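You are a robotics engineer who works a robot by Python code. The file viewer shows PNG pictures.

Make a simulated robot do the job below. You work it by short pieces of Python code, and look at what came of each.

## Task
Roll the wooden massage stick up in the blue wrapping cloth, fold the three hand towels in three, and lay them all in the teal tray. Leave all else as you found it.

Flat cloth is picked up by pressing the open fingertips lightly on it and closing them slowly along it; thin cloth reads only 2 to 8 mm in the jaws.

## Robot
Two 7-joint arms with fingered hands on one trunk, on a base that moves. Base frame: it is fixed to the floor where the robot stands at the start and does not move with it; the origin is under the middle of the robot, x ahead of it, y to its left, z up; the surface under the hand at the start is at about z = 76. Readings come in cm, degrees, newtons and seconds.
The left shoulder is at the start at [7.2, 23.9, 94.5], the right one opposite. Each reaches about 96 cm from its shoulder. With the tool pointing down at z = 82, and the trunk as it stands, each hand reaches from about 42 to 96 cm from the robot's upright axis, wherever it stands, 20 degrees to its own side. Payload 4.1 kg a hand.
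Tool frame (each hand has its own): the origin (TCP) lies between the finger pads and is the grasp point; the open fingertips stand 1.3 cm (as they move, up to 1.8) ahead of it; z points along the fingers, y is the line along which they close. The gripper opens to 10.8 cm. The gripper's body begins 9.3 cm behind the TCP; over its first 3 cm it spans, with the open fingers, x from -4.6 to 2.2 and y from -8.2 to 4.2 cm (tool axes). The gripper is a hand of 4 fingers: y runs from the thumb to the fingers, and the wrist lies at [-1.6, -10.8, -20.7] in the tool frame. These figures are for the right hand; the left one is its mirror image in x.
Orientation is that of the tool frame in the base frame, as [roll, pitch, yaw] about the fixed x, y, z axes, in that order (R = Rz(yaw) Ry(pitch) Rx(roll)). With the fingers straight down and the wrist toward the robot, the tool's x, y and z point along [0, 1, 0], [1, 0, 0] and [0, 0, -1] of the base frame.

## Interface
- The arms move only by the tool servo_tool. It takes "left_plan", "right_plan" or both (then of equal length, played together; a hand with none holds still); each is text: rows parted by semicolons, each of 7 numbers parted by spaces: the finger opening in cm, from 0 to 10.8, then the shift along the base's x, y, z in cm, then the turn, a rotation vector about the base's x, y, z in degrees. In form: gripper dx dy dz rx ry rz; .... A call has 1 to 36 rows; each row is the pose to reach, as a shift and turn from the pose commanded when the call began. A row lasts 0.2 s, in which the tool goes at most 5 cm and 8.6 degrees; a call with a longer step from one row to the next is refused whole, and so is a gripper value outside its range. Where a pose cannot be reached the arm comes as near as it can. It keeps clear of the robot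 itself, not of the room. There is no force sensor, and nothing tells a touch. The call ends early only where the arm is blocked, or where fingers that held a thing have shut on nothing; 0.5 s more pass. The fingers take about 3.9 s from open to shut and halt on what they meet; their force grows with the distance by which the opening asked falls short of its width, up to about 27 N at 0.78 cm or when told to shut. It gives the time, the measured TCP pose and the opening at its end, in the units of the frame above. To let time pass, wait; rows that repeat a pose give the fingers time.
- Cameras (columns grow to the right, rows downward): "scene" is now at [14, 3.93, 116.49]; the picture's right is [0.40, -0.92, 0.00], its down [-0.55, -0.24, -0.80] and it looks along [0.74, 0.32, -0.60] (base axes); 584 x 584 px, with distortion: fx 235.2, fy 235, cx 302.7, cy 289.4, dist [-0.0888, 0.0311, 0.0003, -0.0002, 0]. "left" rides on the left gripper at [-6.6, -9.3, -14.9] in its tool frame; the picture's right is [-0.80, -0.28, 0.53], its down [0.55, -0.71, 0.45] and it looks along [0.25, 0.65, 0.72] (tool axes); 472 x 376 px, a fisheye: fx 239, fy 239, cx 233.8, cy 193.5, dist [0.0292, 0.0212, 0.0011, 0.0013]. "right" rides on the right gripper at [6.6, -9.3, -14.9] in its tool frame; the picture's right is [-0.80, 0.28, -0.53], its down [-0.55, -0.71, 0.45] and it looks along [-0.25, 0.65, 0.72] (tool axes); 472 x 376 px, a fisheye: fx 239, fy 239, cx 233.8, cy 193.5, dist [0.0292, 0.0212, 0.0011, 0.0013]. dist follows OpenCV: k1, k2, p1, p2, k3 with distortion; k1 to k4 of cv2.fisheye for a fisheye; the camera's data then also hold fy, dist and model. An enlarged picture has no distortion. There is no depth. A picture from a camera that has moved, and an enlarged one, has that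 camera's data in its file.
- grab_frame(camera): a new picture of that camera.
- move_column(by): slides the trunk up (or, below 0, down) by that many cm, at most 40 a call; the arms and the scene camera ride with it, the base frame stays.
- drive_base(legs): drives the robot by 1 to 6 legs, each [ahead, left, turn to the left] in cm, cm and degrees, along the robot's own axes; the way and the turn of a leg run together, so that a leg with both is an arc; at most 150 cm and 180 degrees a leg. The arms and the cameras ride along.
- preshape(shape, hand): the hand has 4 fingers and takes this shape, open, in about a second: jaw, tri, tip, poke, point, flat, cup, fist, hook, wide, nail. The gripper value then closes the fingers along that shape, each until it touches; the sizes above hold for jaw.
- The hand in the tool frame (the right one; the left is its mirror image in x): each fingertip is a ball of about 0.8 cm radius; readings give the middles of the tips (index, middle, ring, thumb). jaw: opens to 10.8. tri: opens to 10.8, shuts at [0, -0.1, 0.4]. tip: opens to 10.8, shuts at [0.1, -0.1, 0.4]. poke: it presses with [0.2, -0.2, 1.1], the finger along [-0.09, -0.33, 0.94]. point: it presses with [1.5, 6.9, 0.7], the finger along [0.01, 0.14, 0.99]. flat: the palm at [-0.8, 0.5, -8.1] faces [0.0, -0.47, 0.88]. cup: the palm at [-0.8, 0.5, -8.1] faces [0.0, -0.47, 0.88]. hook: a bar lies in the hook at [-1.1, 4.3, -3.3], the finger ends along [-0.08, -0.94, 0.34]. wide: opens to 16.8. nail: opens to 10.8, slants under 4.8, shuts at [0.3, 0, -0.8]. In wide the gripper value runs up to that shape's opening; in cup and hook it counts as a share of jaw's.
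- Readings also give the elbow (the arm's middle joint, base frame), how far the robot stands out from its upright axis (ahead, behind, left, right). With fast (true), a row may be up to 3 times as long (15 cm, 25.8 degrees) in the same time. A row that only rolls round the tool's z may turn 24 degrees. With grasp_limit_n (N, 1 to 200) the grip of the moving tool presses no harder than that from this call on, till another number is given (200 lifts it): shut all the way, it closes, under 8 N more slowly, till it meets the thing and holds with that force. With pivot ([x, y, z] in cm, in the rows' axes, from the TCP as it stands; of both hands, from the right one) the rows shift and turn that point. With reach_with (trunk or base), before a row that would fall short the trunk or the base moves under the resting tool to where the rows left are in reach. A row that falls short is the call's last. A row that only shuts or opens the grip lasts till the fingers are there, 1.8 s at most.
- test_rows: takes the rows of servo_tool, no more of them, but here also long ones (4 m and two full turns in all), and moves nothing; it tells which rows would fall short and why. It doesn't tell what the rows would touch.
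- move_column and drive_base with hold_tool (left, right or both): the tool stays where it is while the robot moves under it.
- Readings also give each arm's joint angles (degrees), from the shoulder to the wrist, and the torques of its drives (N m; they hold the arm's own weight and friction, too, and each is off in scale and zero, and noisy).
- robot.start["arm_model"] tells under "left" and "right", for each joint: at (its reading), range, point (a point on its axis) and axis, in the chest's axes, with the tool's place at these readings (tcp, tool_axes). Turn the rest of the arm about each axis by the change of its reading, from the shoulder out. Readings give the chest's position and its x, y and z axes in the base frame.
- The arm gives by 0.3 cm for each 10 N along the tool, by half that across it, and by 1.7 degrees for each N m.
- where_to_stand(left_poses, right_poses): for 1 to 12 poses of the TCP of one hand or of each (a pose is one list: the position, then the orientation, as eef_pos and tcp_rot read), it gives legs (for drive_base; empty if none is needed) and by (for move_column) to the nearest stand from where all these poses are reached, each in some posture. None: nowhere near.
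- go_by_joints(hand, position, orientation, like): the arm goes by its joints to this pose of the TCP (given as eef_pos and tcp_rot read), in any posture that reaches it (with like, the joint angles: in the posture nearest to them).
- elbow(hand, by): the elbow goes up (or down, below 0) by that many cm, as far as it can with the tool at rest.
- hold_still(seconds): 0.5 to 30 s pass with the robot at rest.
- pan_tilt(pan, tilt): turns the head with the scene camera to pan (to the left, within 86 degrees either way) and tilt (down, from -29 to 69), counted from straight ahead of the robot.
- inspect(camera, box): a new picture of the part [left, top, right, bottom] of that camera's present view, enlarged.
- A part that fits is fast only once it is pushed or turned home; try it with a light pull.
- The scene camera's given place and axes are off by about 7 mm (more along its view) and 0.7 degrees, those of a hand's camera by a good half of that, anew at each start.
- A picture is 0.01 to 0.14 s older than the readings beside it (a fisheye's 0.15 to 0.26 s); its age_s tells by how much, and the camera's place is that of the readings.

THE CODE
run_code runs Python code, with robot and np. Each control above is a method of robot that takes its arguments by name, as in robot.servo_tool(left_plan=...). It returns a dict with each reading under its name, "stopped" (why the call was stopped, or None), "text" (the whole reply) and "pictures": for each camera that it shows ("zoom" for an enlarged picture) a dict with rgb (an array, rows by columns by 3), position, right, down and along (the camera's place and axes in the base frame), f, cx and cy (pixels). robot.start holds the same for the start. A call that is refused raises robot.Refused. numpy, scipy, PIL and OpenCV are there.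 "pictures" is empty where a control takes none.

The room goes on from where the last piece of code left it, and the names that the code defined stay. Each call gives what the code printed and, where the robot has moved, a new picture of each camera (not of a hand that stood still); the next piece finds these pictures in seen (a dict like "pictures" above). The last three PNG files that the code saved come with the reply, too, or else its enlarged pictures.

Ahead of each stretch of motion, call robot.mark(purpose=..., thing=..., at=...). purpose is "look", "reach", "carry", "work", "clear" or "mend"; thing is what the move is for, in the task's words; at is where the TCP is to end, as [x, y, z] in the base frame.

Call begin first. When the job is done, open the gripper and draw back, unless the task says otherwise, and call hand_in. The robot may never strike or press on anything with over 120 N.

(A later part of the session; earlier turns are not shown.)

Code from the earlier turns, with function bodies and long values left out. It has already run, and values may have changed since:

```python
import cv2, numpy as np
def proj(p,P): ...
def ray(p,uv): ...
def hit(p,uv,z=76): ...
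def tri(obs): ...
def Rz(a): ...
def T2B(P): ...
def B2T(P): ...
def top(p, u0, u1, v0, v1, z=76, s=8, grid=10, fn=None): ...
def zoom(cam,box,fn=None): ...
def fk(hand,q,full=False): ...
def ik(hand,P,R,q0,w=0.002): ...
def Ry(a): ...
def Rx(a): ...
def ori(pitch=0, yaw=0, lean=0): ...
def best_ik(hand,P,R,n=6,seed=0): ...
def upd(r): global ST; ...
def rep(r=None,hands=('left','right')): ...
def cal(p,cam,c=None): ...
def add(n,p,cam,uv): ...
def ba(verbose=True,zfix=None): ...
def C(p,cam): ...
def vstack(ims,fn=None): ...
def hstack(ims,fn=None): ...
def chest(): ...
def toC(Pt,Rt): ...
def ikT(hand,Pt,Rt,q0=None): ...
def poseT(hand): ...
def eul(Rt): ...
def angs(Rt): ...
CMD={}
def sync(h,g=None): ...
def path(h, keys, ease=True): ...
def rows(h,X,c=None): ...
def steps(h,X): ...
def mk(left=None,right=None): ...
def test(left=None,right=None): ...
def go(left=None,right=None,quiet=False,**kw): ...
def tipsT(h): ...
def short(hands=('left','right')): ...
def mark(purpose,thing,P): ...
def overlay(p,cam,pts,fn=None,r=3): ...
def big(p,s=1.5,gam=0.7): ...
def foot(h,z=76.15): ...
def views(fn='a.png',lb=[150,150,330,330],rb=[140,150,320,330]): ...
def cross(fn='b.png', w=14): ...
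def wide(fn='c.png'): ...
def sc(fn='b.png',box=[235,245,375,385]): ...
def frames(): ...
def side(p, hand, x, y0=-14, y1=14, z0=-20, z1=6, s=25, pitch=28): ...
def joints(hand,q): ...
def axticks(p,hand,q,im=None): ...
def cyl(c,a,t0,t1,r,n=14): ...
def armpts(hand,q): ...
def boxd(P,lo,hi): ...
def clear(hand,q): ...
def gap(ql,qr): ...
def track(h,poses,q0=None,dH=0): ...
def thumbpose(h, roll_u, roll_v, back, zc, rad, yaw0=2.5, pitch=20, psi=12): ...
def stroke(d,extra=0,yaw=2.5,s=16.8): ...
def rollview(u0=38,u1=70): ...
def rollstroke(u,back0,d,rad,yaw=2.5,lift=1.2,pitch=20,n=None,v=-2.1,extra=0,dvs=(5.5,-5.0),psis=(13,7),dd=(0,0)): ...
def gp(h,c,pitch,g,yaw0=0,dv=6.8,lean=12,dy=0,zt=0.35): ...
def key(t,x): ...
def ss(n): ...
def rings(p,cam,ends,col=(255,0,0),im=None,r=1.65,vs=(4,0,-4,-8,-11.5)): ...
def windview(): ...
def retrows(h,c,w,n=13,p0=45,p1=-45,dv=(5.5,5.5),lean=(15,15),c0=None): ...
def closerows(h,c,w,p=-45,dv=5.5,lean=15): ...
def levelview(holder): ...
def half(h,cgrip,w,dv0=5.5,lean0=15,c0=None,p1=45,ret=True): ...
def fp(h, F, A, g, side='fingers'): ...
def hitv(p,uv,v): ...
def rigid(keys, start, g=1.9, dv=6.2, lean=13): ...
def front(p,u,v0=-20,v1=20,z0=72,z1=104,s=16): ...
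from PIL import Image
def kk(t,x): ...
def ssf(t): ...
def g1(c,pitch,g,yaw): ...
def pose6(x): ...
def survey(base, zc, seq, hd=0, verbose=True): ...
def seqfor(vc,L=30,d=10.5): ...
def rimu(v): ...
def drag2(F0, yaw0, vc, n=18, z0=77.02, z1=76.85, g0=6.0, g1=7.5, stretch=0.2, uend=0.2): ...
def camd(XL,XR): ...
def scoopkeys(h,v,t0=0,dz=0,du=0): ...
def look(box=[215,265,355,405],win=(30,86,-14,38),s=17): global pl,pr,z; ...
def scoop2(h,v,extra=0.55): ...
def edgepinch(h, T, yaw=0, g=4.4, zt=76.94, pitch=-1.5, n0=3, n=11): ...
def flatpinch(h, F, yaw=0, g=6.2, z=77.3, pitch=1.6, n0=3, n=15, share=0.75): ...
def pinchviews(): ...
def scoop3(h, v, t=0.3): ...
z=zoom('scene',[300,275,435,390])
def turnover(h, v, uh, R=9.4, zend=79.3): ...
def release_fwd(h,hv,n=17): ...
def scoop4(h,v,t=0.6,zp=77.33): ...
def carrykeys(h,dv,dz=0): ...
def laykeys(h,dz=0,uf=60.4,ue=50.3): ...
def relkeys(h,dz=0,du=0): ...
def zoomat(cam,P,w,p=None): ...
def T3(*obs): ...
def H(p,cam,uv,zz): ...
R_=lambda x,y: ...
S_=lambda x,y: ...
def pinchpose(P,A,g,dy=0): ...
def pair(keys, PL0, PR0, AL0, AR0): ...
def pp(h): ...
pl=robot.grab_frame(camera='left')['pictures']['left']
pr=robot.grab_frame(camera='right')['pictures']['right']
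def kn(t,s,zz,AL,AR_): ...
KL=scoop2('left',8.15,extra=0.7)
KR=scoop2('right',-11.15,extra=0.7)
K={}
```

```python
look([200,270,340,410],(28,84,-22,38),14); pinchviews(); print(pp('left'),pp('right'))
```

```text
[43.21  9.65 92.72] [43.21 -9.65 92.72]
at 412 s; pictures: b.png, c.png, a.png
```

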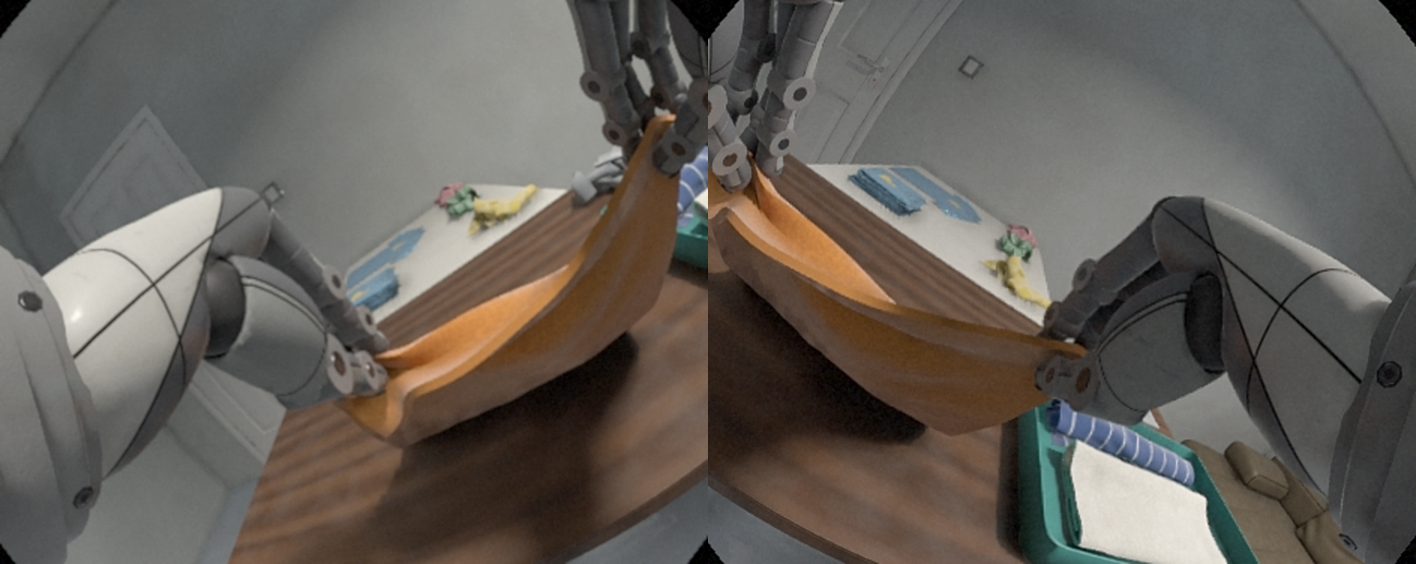

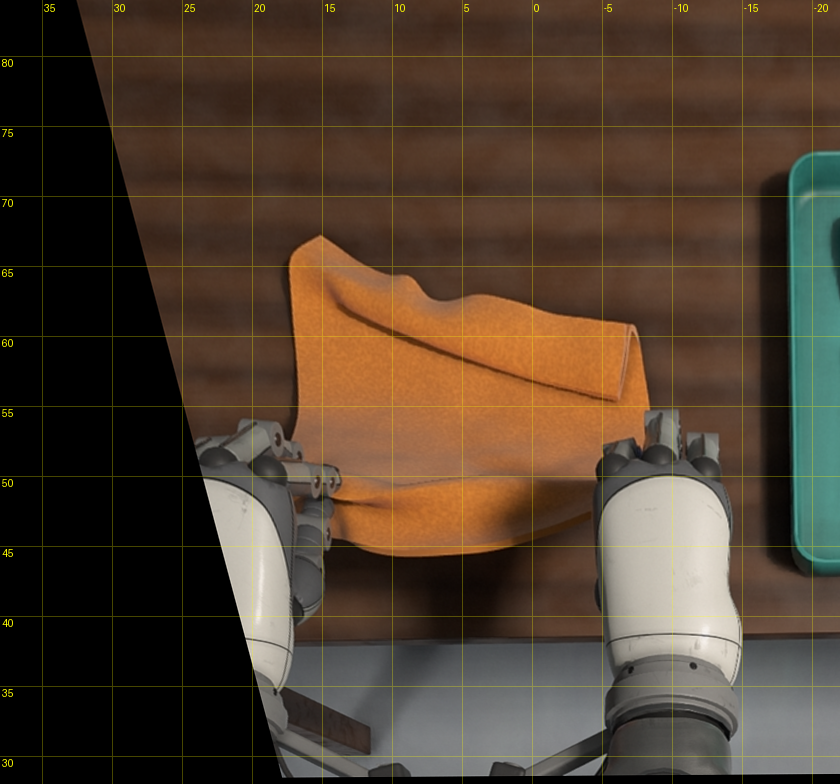

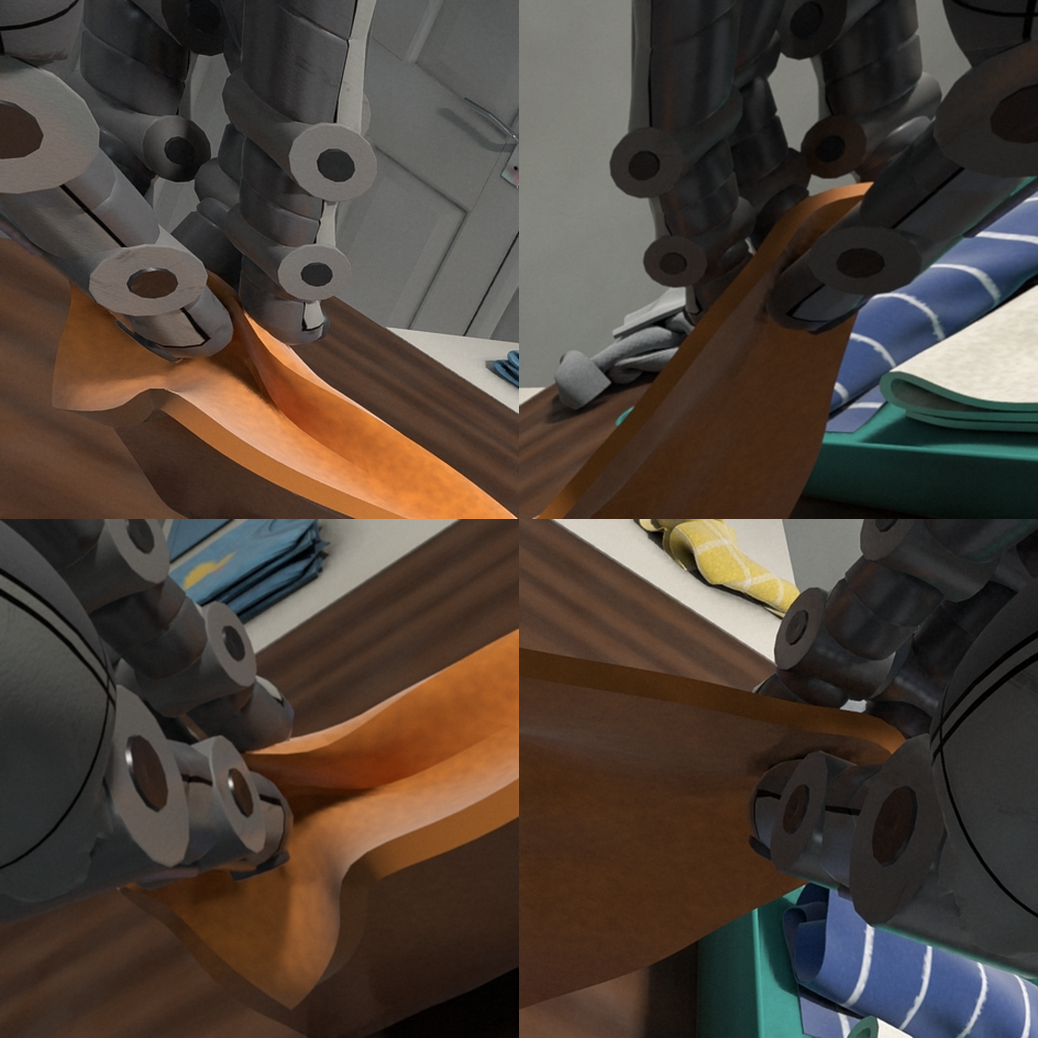

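```python
KL=[(5,[53,11,101],[26,0,0],0),(11,[61,12,110.0],[20,0,0],0)]
KR=[(5,[53,-8.2,102.5],[26,0,0],0),(11,[61,-7.2,112.3],[20,0,0],0)]
XL,XR=path('left',KL),path('right',KR)
print(camd(XL,XR)); test(XL,XR)
for h,x in (('left',XL),('right',XR)):
    tr=track(h,[(y[:3],y[3:6]) for y in x]); print(h,tr[-1][0].round(),max(np.max(t[1]) for t in tr))
print(robot.start['arm_model']['left'])
```

```text
[6.1 6.1 6.1 6.1 6.2 6.2 6.3 6.3 6.4 6.4 6.4]
rows 11 {'left': (np.float64(3.1), np.float64(2.46)), 'right': (np.float64(3.33), np.float64(2.46))}
every row is in reach
left fingertips at the last pose, as now bent (base frame): [[53.8, 31.7, 109.7], [53.2, 33.4, 109.7], [52.2, 35.0, 110.0], [52.1, 32.0, 109.1]]
right fingertips at the last pose, as now bent (base frame): [[60.1, 15.5, 112.2], [60.9, 13.8, 112.2], [60.8, 12.0, 112.4], [59.0, 14.3, 111.9]]
left [ 36.  74. -70. 139.  -4. -70.  94.] 0.00017194477680526672
right [  33.   -0.  -57.  114.  -25. -104.   57.] 0.00012803402543275748
{'at': [4.6, 79.39, 28.86, 131.65, 79.83, -93.19, 37.02], 'range': [[-66.0, 170.0], [-23.0, 147.0], [-147.0, 147.0], [2.0, 144.0], [-164.0, 164.0], [-115.0, 115.0], [-172.0, 172.0]], 'point': [[6.69, 16.39, 0.08], [6.86, 23.75, 0.1], [7.3, 35.04, -1.97], [10.95, 61.59, -5.1], [19.14, 57.68, 1.17], [35.73, 49.35, 15.36], [39.07, 49.36, 10.99]], 'axis': [[0.001, -0.9548, -0.2973], [0.9965, -0.0238, 0.0799], [-0.038, -0.9828, 0.1807], [0.5459, -0.1718, -0.82], [-0.6001, 0.6028, -0.5259], [-0.4791, -0.7973, -0.3672], [-0.6062, -0.002, 0.7953]], 'slides': [False, False, False, False, False, False, False], 'tcp': [46.67, 47.78, -5.28], 'tool_axes': [[0.0003, 1.0, 0.0027], [1.0, -0.0003, 0.0055], [0.0055, 0.0027, -1.0]]}
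at 412 s; pictures: scene
```

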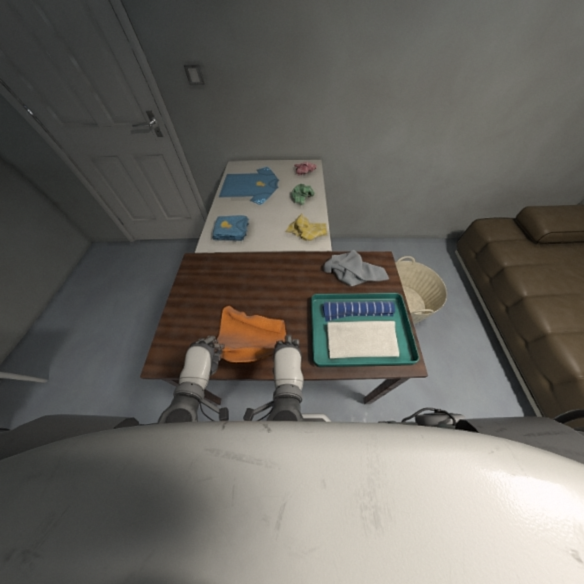

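```python
KL=[(5,[52,11,101.5],[26,0,0],0),(11,[60,12,109.7],[19,0,0],0)]
KR=[(5,[52,-8.3,103],[26,0,0],0),(11,[60,-7.2,112.0],[19,0,0],0)]
mark('work','orange hand towel',KR[-1][1])
go(KL,KR)
```

```text
t 415.1 left P [ 60.    11.98 109.66] A [19.2 -0.   0.1] err [ 0.   -0.02 -0.04] w 0.0 cmd 0.0 q [ 34  74 -70 141  -4 -72  94] tq [12.64 11.03  6.34  4.72 -1.78  0.14  0.09]
     tool tips [[-0.84, 0.28, 0.48], [0.99, 0.36, 0.53], [2.81, 0.11, 0.07], [-0.05, -1.24, 0.57]] tip z [108.5  108.48 108.83 107.91]
t 415.1 right P [ 59.93  -7.15 112.  ] A [19.  -0.1 -0.3] err [-0.07  0.05  0.  ] w 0.12 cmd 0.0 q [  31   -2  -57  115  -27 -105   55] tq [14.02 -5.1   4.81  7.25 -1.26  0.61  0.05]
     tool tips [[0.8, 0.7, 0.42], [-1.0, 0.64, 0.4], [-2.73, 0.18, -0.02], [0.19, -0.77, 0.25]] tip z [111.03 111.04 111.29 110.71]
at 415 s; pictures: scene, right, left
```

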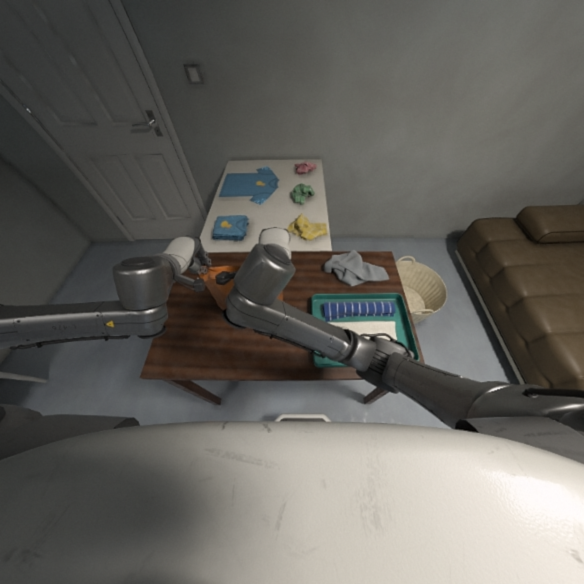

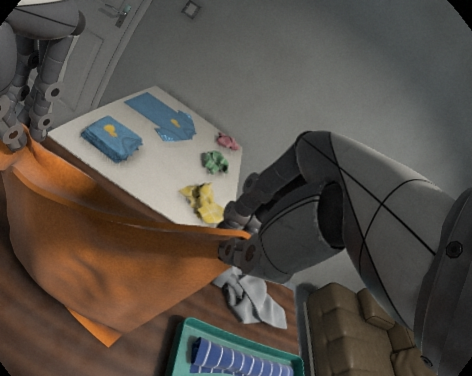

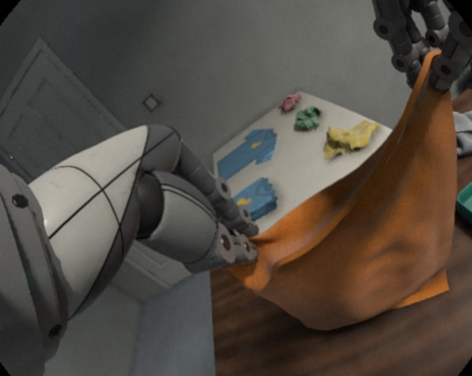

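```python
look([190,250,340,400],(34,90,-22,38),14); Image.fromarray(z['rgb']).resize((900,900)).save('a.png')
```

```text
at 416 s; pictures: b.png, c.png, a.png
```

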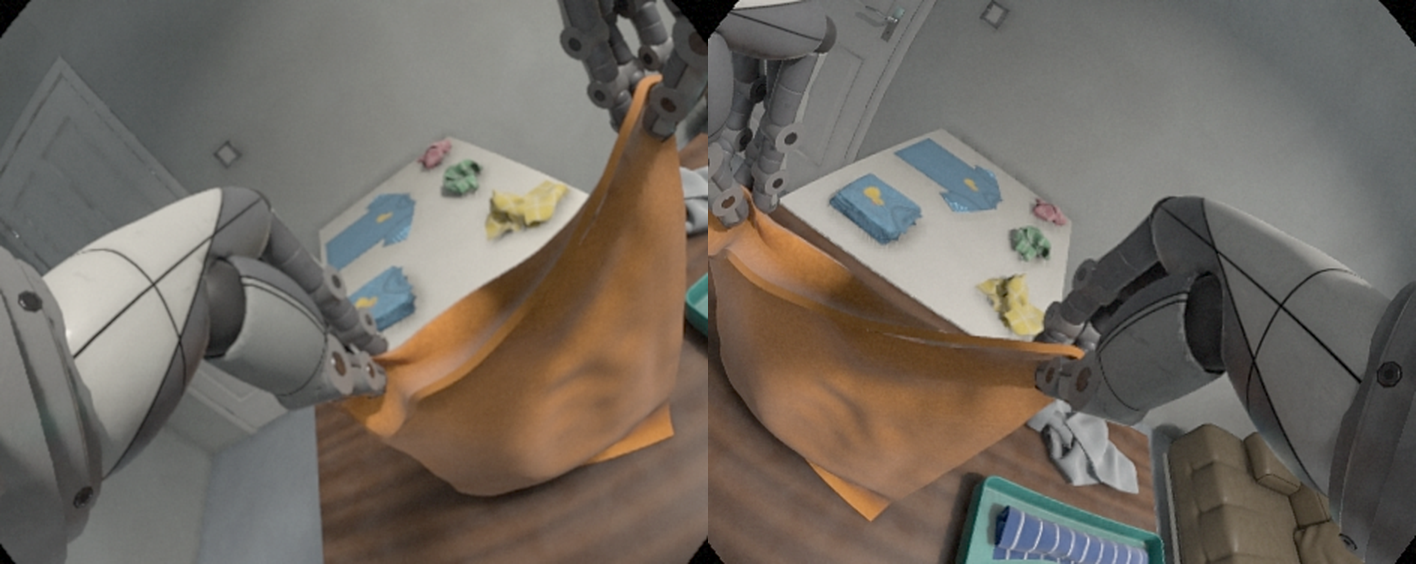

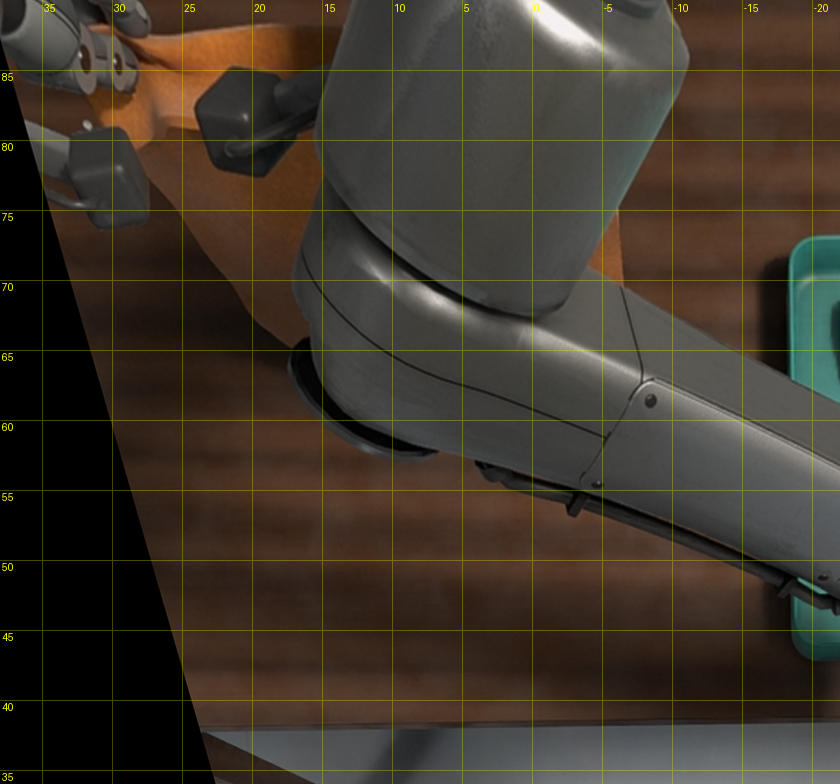

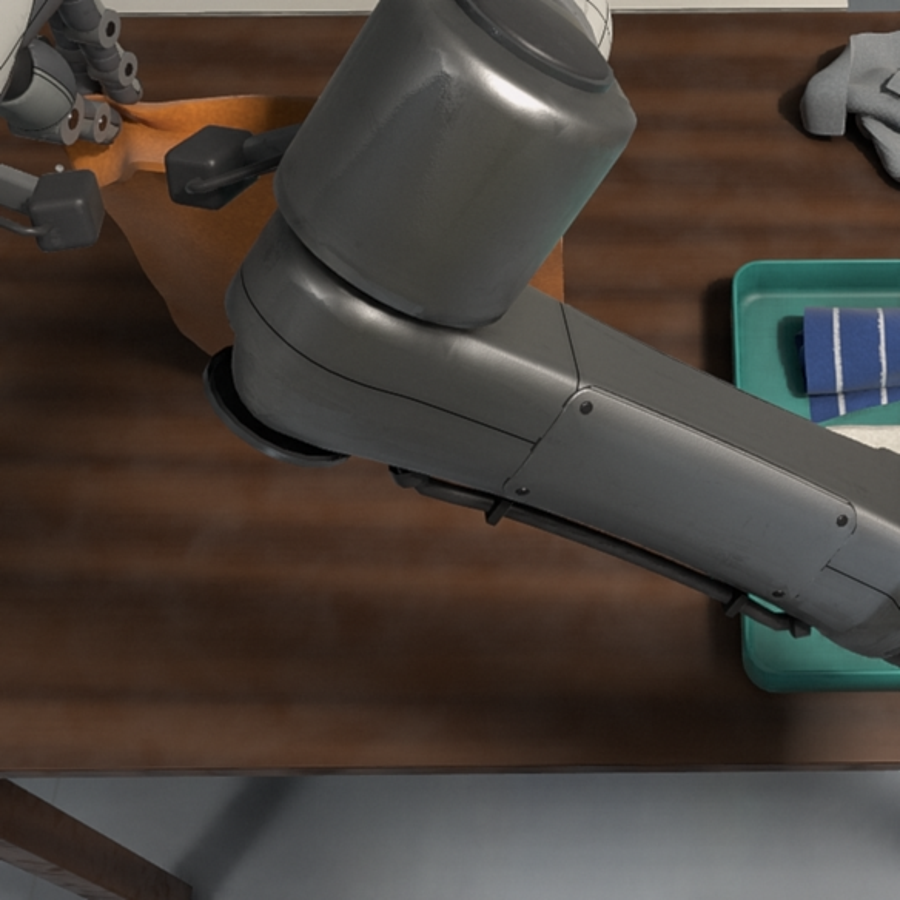

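```python
print(T3((pl,'left',(673/1.5,435/1.5)),(pr,'right',((870-708)/1.5,520/1.5))))
print(T3((pl,'left',(668/1.5,402/1.5)),(pr,'right',((890-708)/1.5,501/1.5))))
z1=zoom('left',[250,190,470,370]); z2=zoom('right',[0,200,220,370]); hstack([big(z1,1.5),big(z2,1.5)],'a.png')
for uv in [(420,470),(470,495),(530,488),(585,463)]: print(H(pl,'left',np.array(uv)/1.5,76.3))
for uv in [(722,370),(750,420),(805,462)]: print(H(pr,'right',(np.array(uv)-[708,0])/1.5,76.3))
```

```text
(array([58.9, -6.6, 76. ]), [0.08, 0.08])
(array([61. , -7.4, 80.1]), [0.03, 0.03])
[72.  23.8 76.3]
[65.2 18.  76.3]
[62.4 10.7 76.3]
[61.8  3.6 76.3]
[64.9 18.8 76.3]
[61.9 11.8 76.3]
[61.3  3.4 76.3]
at 416 s; pictures: a.png
```

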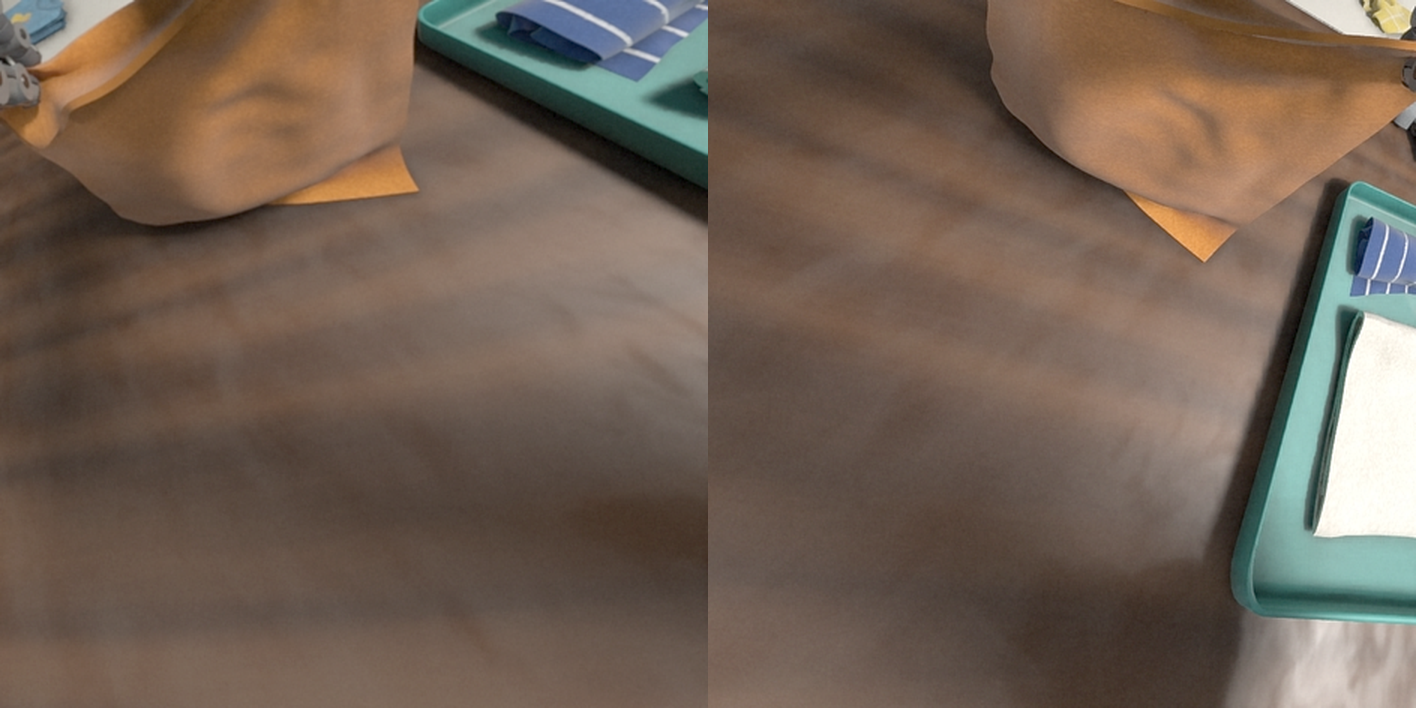

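```python
for (u,p,dv) in [(56,2,-2),(58,6,-2),(60,10,-2)]:
    KL=[(6,[u,12+dv,118.5],[p,0,0],0)]; KR=[(6,[u,-7.3+dv,121],[p,0,0],0)]
    XL,XR=path('left',KL),path('right',KR)
    test(XL,XR)
    for h,x in (('left',XL),('right',XR)):
        tr=track(h,[(y[:3],y[3:6]) for y in x]); print(h,tr[-1][0].round(),max(np.max(t[1]) for t in tr))
```

```text
rows 6 {'left': (np.float64(2.16), np.float64(3.71)), 'right': (np.float64(2.2), np.float64(3.71))}
left hand would fall short: row 4, 5, 6 (row 4: joint 4, 6 at its end (1 is at the shoulder); short by 1.1 cm and 2.0 degrees; another posture of the arm reaches the last pose; with reach_with the robot looks for a place from which the rows are in reach)
left fingertips at the last pose, as now bent (base frame): [[49.6, 28.0, 118.0], [49.1, 29.8, 118.0], [48.2, 31.4, 118.4], [47.8, 28.3, 118.0]]
right fingertips at the last pose, as now bent (base frame): [[56.1, 11.8, 120.7], [56.7, 10.0, 120.7], [56.8, 8.3, 121.0], [54.9, 10.5, 120.7]]
left [ 119.   76. -144.  141.   29.  -45.  114.] 4.354909202754421
right [  26.  -20.  -39.  120.  -32. -112.   28.] 5.536471144653431
rows 6 {'left': (np.float64(2.02), np.float64(2.84)), 'right': (np.float64(2.07), np.float64(2.84))}
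left hand would fall short: row 5, 6 (row 5: joint 4, 6 at its end (1 is at the shoulder); short by 1.3 cm and 2.0 degrees; another posture of the arm reaches the last pose; with reach_with the robot looks for a place from which the rows are in reach)
left fingertips at the last pose, as now bent (base frame): [[51.6, 28.7, 118.1], [51.0, 30.5, 118.1], [50.1, 32.1, 118.4], [49.8, 29.0, 117.9]]
right fingertips at the last pose, as now bent (base frame): [[58.0, 12.5, 120.7], [58.6, 10.7, 120.7], [58.7, 9.0, 121.0], [56.8, 11.3, 120.6]]
left [ 117.   76. -144.  141.   20.  -48.  119.] 3.1926892911409936
right [  30.  -20.  -37.  118.  -32. -112.   28.] 3.43725646055604
rows 6 {'left': (np.float64(1.97), np.float64(1.97)), 'right': (np.float64(2.02), np.float64(1.97))}
every row is in reach
left fingertips at the last pose, as now bent (base frame): [[53.5, 29.4, 118.1], [52.9, 31.2, 118.1], [51.9, 32.8, 118.4], [51.7, 29.7, 117.8]]
right fingertips at the last pose, as now bent (base frame): [[59.9, 13.2, 120.8], [60.5, 11.4, 120.8], [60.6, 9.7, 121.1], [58.7, 12.0, 120.6]]
left [ 115.   76. -144.  141.   13.  -52.  123.] 1.9285792053795723
right [  33.  -20.  -36.  116.  -32. -112.   28.] 1.2743836778356605
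at 416 s; pictures: scene
```

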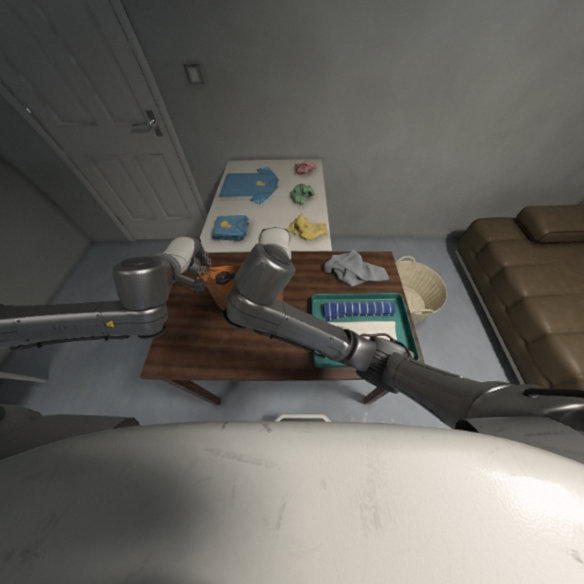

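```python
KL=[(5,[63,11,118.0],[17,0,0],0)]; KR=[(5,[63,-8.3,120.4],[17,0,0],0)]
XL,XR=path('left',KL),path('right',KR)
test(XL,XR)
ok=True
for h,x in (('left',XL),('right',XR)):
    tr=track(h,[(y[:3],y[3:6]) for y in x]); print(h,[t[0].round() for t in tr[::2]],max(np.max(t[1]) for t in tr))
```

```text
rows 5 {'left': (np.float64(2.37), np.float64(0.53)), 'right': (np.float64(2.4), np.float64(0.53))}
every row is in reach
left fingertips at the last pose, as now bent (base frame): [[56.0, 31.4, 117.6], [55.4, 33.2, 117.7], [54.4, 34.8, 118.0], [54.2, 31.7, 117.2]]
right fingertips at the last pose, as now bent (base frame): [[62.4, 15.2, 120.3], [63.0, 13.4, 120.2], [63.0, 11.6, 120.5], [61.3, 14.0, 119.9]]
left [array([ 36.,  75., -69., 141.,  -1., -72.,  93.]), array([  92.,   79., -128.,  141.,   -1.,  -64.,  121.]), array([ 104.,   78., -135.,  141.,    4.,  -60.,  123.])] 0.01586230414328619
right [array([  32.,   -2.,  -55.,  115.,  -26., -106.,   54.]), array([  37.,   -4.,  -50.,  116.,  -22., -110.,   50.]), array([  40.,   -7.,  -44.,  115.,  -23., -112.,   44.])] 0.0002476344724587712
at 416 s; pictures: scene
```

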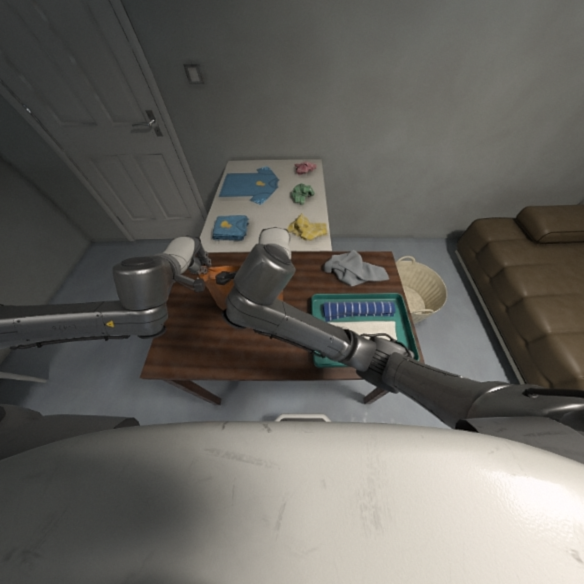

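```python
KL=[(6,[68,11.5,117.8],[20,0,0],0)]; KR=[(6,[68,-7.8,120.2],[20,0,0],0)]
XL,XR=path('left',KL),path('right',KR)
for h,x in (('left',XL),('right',XR)):
    tr=track(h,[(y[:3],y[3:6]) for y in x]); print(h,[t[0].round() for t in tr[1::2]],max(np.max(t[1]) for t in tr))
mark('work','orange hand towel',KR[-1][1])
go(KL,KR)
```

```text
left [array([ 38.,  74., -68., 139.,   2., -71.,  92.]), array([ 45.,  74., -66., 137.,  10., -70.,  89.]), array([ 48.,  74., -65., 135.,  15., -70.,  87.])] 9.369477606017421e-05
right [array([  34.,   -2.,  -53.,  114.,  -24., -105.,   53.]), array([  40.,   -3.,  -47.,  111.,  -20., -105.,   51.]), array([  44.,   -3.,  -44.,  109.,  -18., -105.,   50.])] 5.5103458621872376e-05
t 417.8 left P [ 68.03  11.4  117.83] A [19.8 -0.  -0.1] err [ 0.03 -0.1   0.03] w 0.0 cmd 0.0 q [ 48  74 -64 136  15 -71  87] tq [15.45 10.89  7.72  2.39 -1.82  0.15  0.1 ]
     tool tips [[-0.84, 0.28, 0.48], [0.99, 0.36, 0.53], [2.81, 0.11, 0.07], [-0.05, -1.24, 0.57]] tip z [116.67 116.65 117.   116.07]
t 417.8 right P [ 67.98  -7.77 120.22] A [19.8 -0.1 -0.2] err [-0.02  0.03  0.02] w 0.12 cmd 0.0 q [  45    0  -46  110  -15 -107   53] tq [17.86 -2.92  5.33  5.99 -1.21  0.72  0.11]
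     tool tips [[0.8, 0.7, 0.42], [-1.0, 0.64, 0.4], [-2.73, 0.18, -0.02], [0.19, -0.77, 0.25]] tip z [119.26 119.26 119.51 118.92]
at 418 s; pictures: scene, right, left
```

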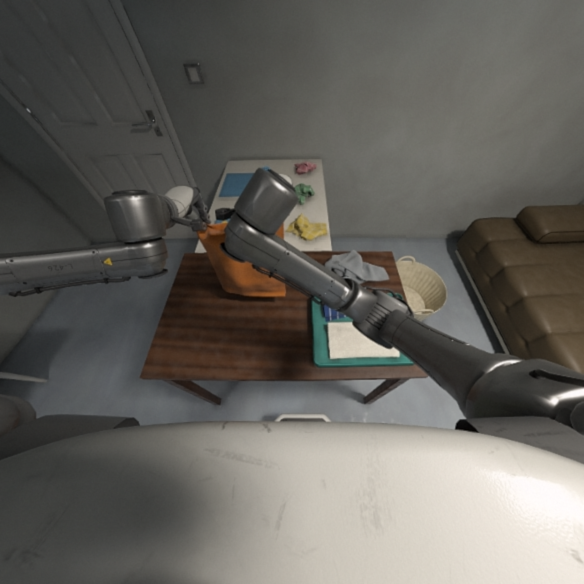

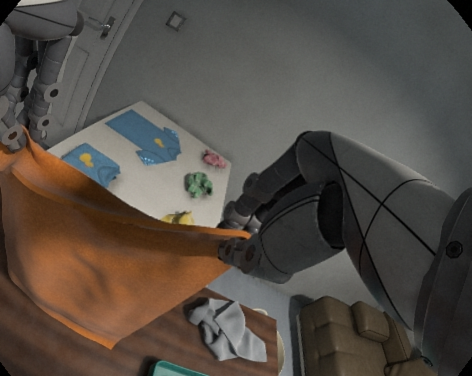

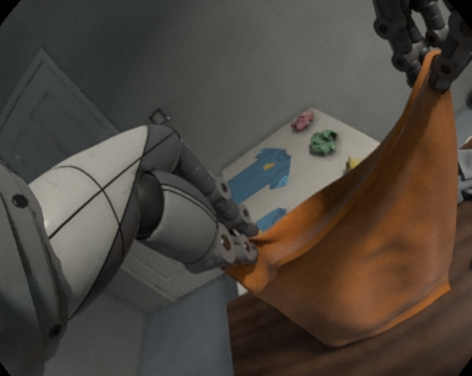

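```python
look([190,250,340,400],(34,90,-22,38),14)
z1=zoom('left',[250,190,470,370]); z2=zoom('right',[0,200,220,370]); hstack([big(z1,1.5),big(z2,1.5)],'a.png')
```

```text
at 420 s; pictures: b.png, c.png, a.png
```

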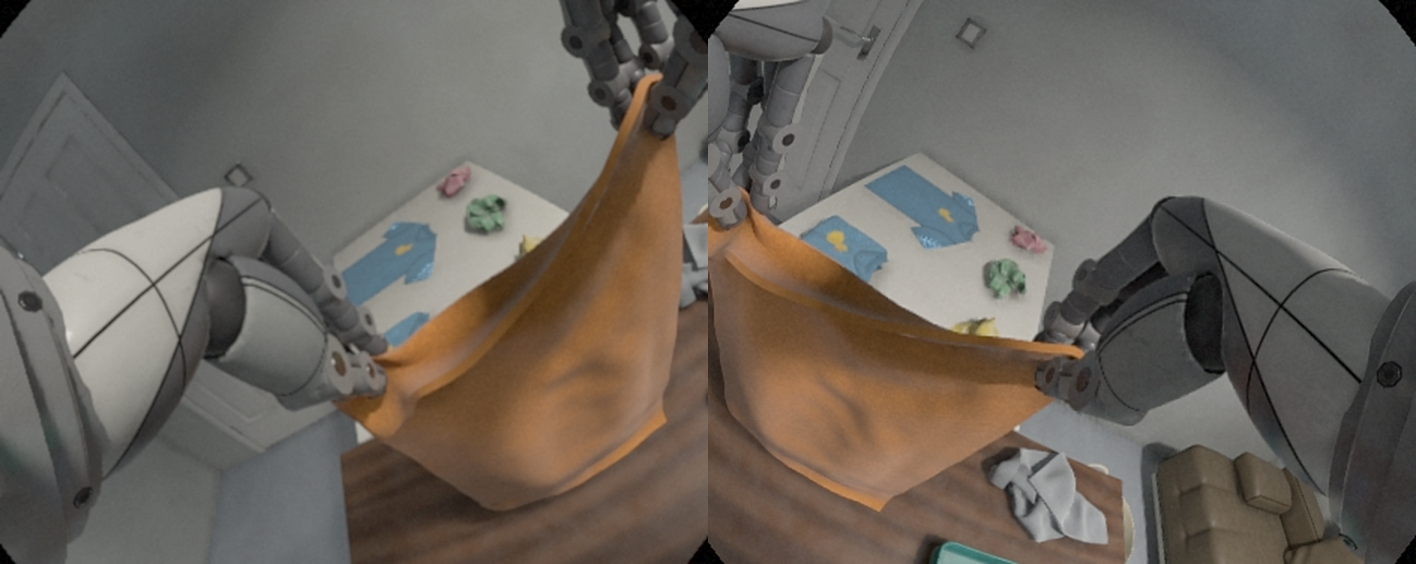

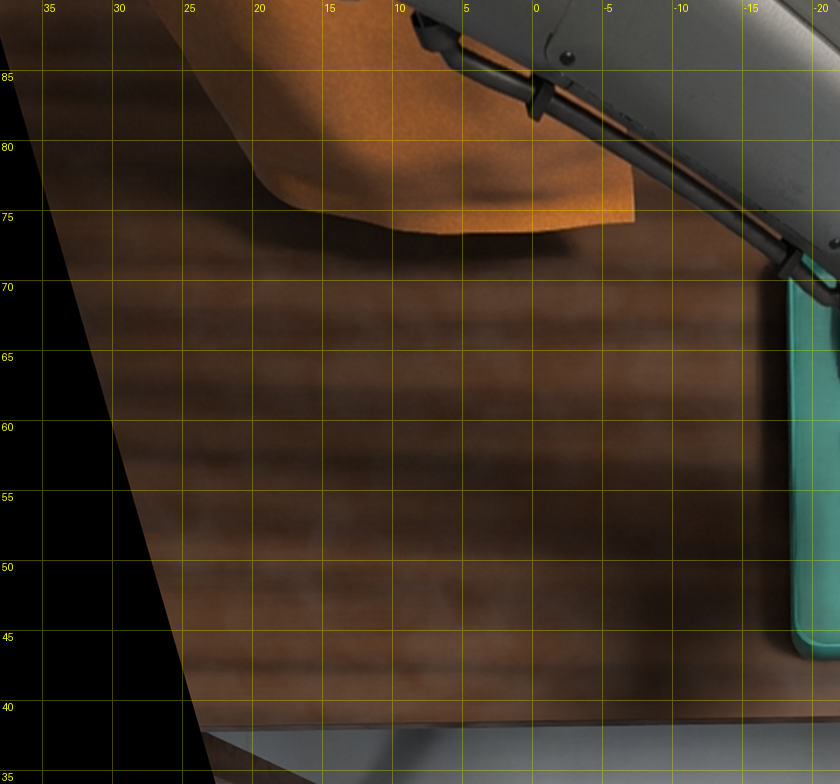

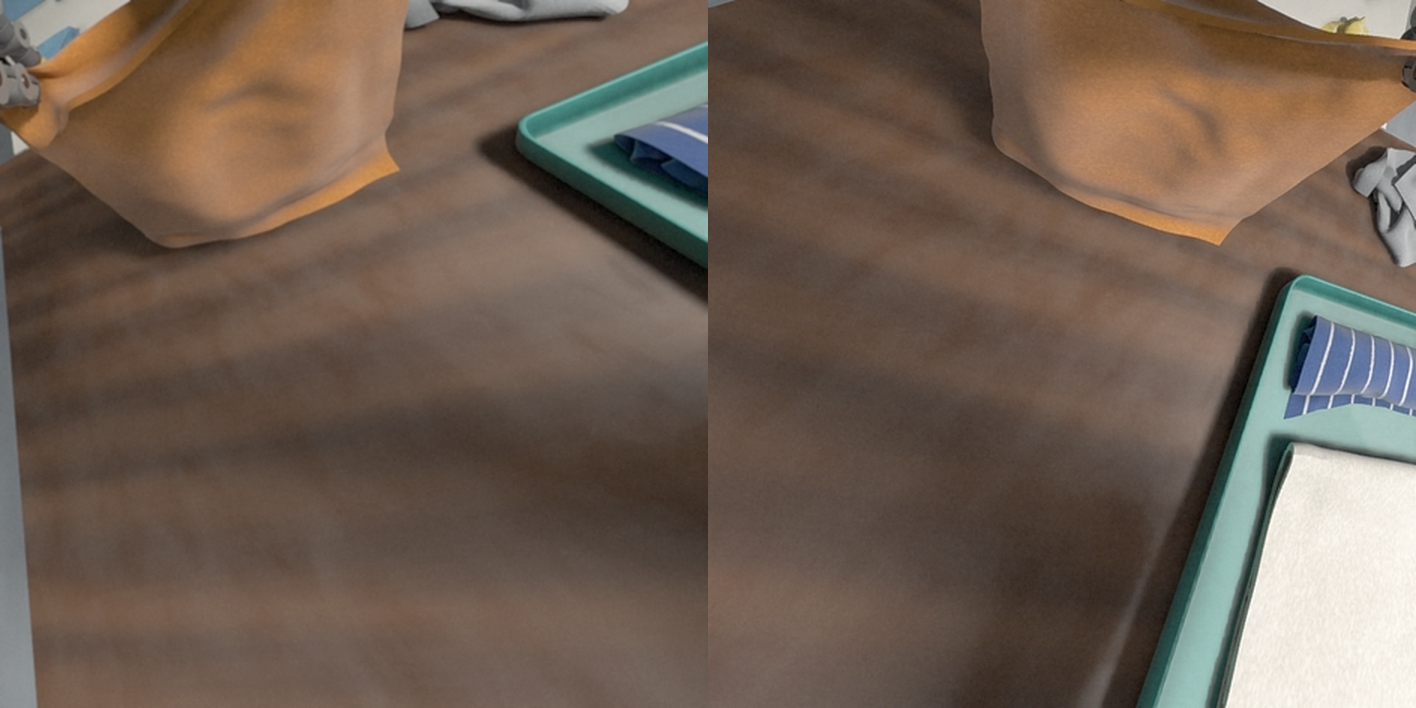

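```python
print(T3((z1,'left',(400/1.5,170/1.5)),(z2,'right',((1220-708)/1.5,245/1.5))))
print(T3((z1,'left',(386/1.5,133/1.5)),(z2,'right',((1242-708)/1.5,220/1.5))))
print(T3((z1,'left',(165/1.5,246/1.5)),(z2,'right',((995-708)/1.5,143/1.5))))
zs=zoom('scene',[205,250,300,310],'c.png')
a=zoom('left',[310,260,460,350]); b=zoom('right',[0,255,150,350]); hstack([big(a,1.5),big(b,1.5)],'a.png')
print(zs['rgb'].shape)
```

```text
(array([69.7, -8.2, 82.2]), [0.07, 0.07])
(array([70.5, -8.2, 87.9]), [0.01, 0.01])
(array([71.2, 15.5, 81.4]), [0.03, 0.03])
(584, 584, 3)
at 420 s; pictures: c.png, a.png
```

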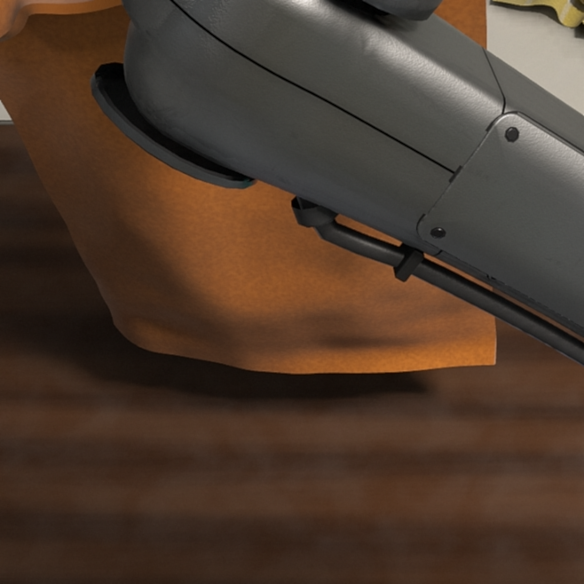

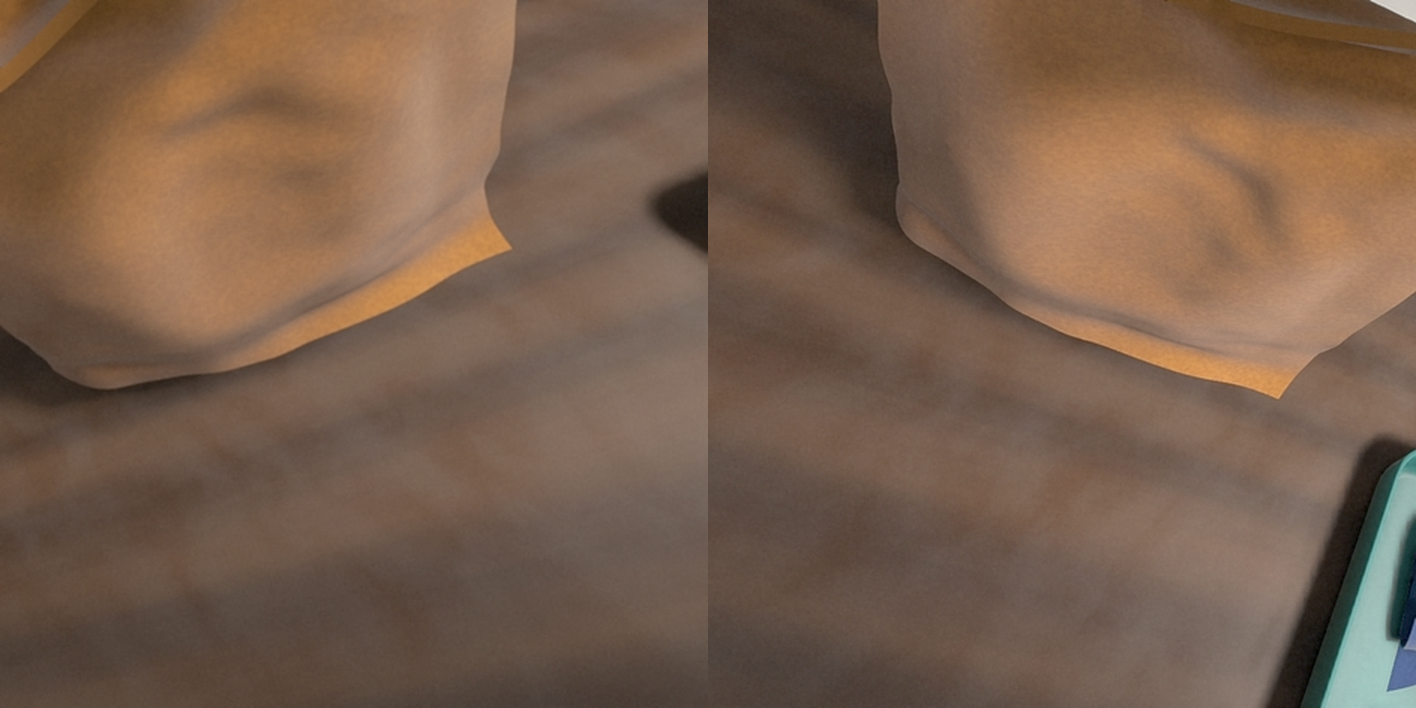

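```python
def layback(v,dz,dv=0.6):
    return [(3,[69,v,115.8+dz],[20,0,0],0),(5,[64.3,v+dv*.2,112.8+dz],[20,0,0],0),(7,[58.3,v+dv*.4,109.2+dz],[19,0,0],0),(11,[48,v+dv*.8,100.8+dz],[20,0,0],0),(16,[39.3,v+dv,93+dz],[25,0,0],0)]
KL=layback(11.5,-2.4); KR=layback(-7.8,0)
XL,XR=path('left',KL),path('right',KR)
test(XL,XR); print(camd(XL,XR))
for h,x in (('left',XL),('right',XR)):
    tr=track(h,[(y[:3],y[3:6]) for y in x]); print(h,[t[0].round() for t in tr[1::2]],max(np.max(t[1]) for t in tr))
```

```text
rows 16 {'left': (np.float64(3.57), np.float64(1.28)), 'right': (np.float64(3.57), np.float64(1.28))}
every row is in reach
left fingertips at the last pose, as now bent (base frame): [[33.4, 24.3, 90.3], [32.8, 26.1, 90.3], [31.8, 27.6, 90.6], [31.7, 24.6, 89.6]]
right fingertips at the last pose, as now bent (base frame): [[39.8, 8.0, 93.0], [40.4, 6.2, 93.0], [40.4, 4.4, 93.1], [38.7, 6.8, 92.4]]
[6.6 6.6 6.6 6.6 6.6 6.6 6.6 6.6 6.6 6.6 6.6 6.6 6.6 6.6 6.6 6.6]
left [array([ 46.,  71., -65., 132.,  11., -68.,  87.]), array([ 41.,  70., -66., 132.,   5., -68.,  89.]), array([ 33.,  72., -69., 137.,  -5., -70.,  93.]), array([ 24.,  72., -72., 140., -16., -72.,  96.]), array([ 15.,  71., -75., 138., -30., -71., 100.]), array([  8.,  69., -78., 134., -42., -70., 104.]), array([  2.,  67., -81., 128., -54., -70., 111.]), array([ -1.,  65., -82., 124., -61., -70., 115.])] 0.00015190967875063674
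right [array([  43.,    1.,  -47.,  108.,  -16., -102.,   54.]), array([  39.,    1.,  -51.,  108.,  -19., -100.,   56.]), array([  32.,    2.,  -58.,  114.,  -24., -103.,   59.]), array([  25.,    3.,  -66.,  117.,  -31., -104.,   62.]), array([  19.,    5.,  -74.,  117.,  -38., -102.,   68.]), array([  14.,    7.,  -81.,  115.,  -44., -100.,   74.]), array([ 10.,   9., -87., 111., -51., -98.,  81.]), array([  8.,  10., -91., 107., -55., -97.,  86.])] 9.003220864061406e-05
at 420 s; pictures: scene
```

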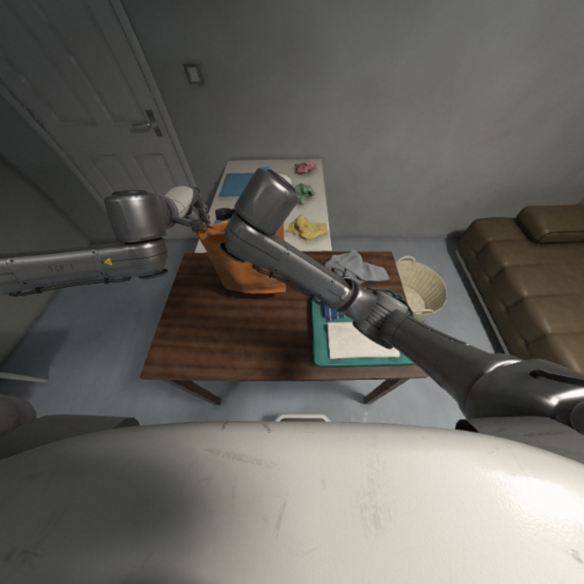

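```python
mark('work','orange hand towel',KR[-1][1])
go(XL,XR)
```

```text
t 423.4 left P [39.22 11.99 90.58] A [24.9  0.1  0. ] err [-0.08 -0.11 -0.02] w 0.0 cmd 0.0 q [  0  65 -83 124 -61 -71 115] tq [ 2.99 11.93  2.34  7.77 -1.37 -0.14 -0.01]
     tool tips [[-0.84, 0.28, 0.48], [0.99, 0.36, 0.53], [2.81, 0.11, 0.07], [-0.05, -1.24, 0.57]] tip z [89.46 89.45 89.76 88.74]
t 423.4 right P [39.18 -7.18 93.02] A [24.8 -0.1  0.2] err [-0.12  0.02  0.02] w 0.12 cmd 0.0 q [  8  10 -91 107 -55 -97  86] tq [ 5.33 -6.34  2.28  9.03 -1.43  0.13  0.09]
     tool tips [[0.8, 0.7, 0.42], [-1.0, 0.8, 0.4], [-2.7, 0.1, -0.03], [0.08, -0.86, 0.18]] tip z [92.14 92.19 92.28 91.7 ]
at 424 s; pictures: scene, right, left
```

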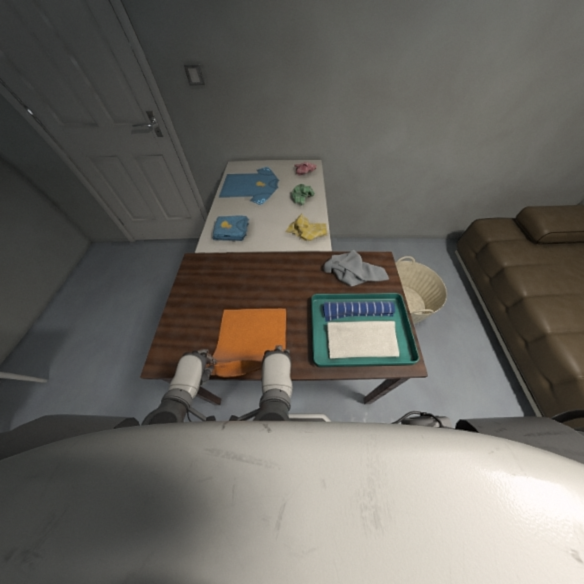

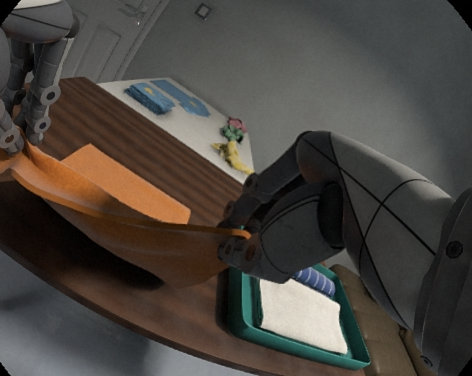

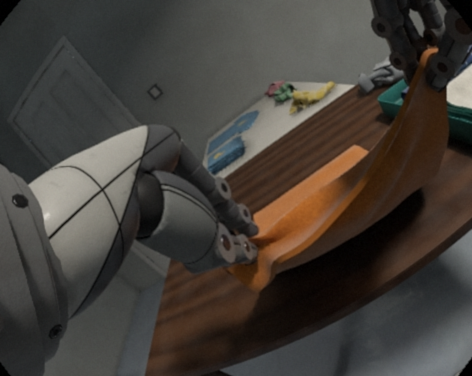

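```python
look([200,260,340,400],(34,84,-22,34),16); pinchviews()
```

```text
at 424 s; pictures: b.png, c.png, a.png
```

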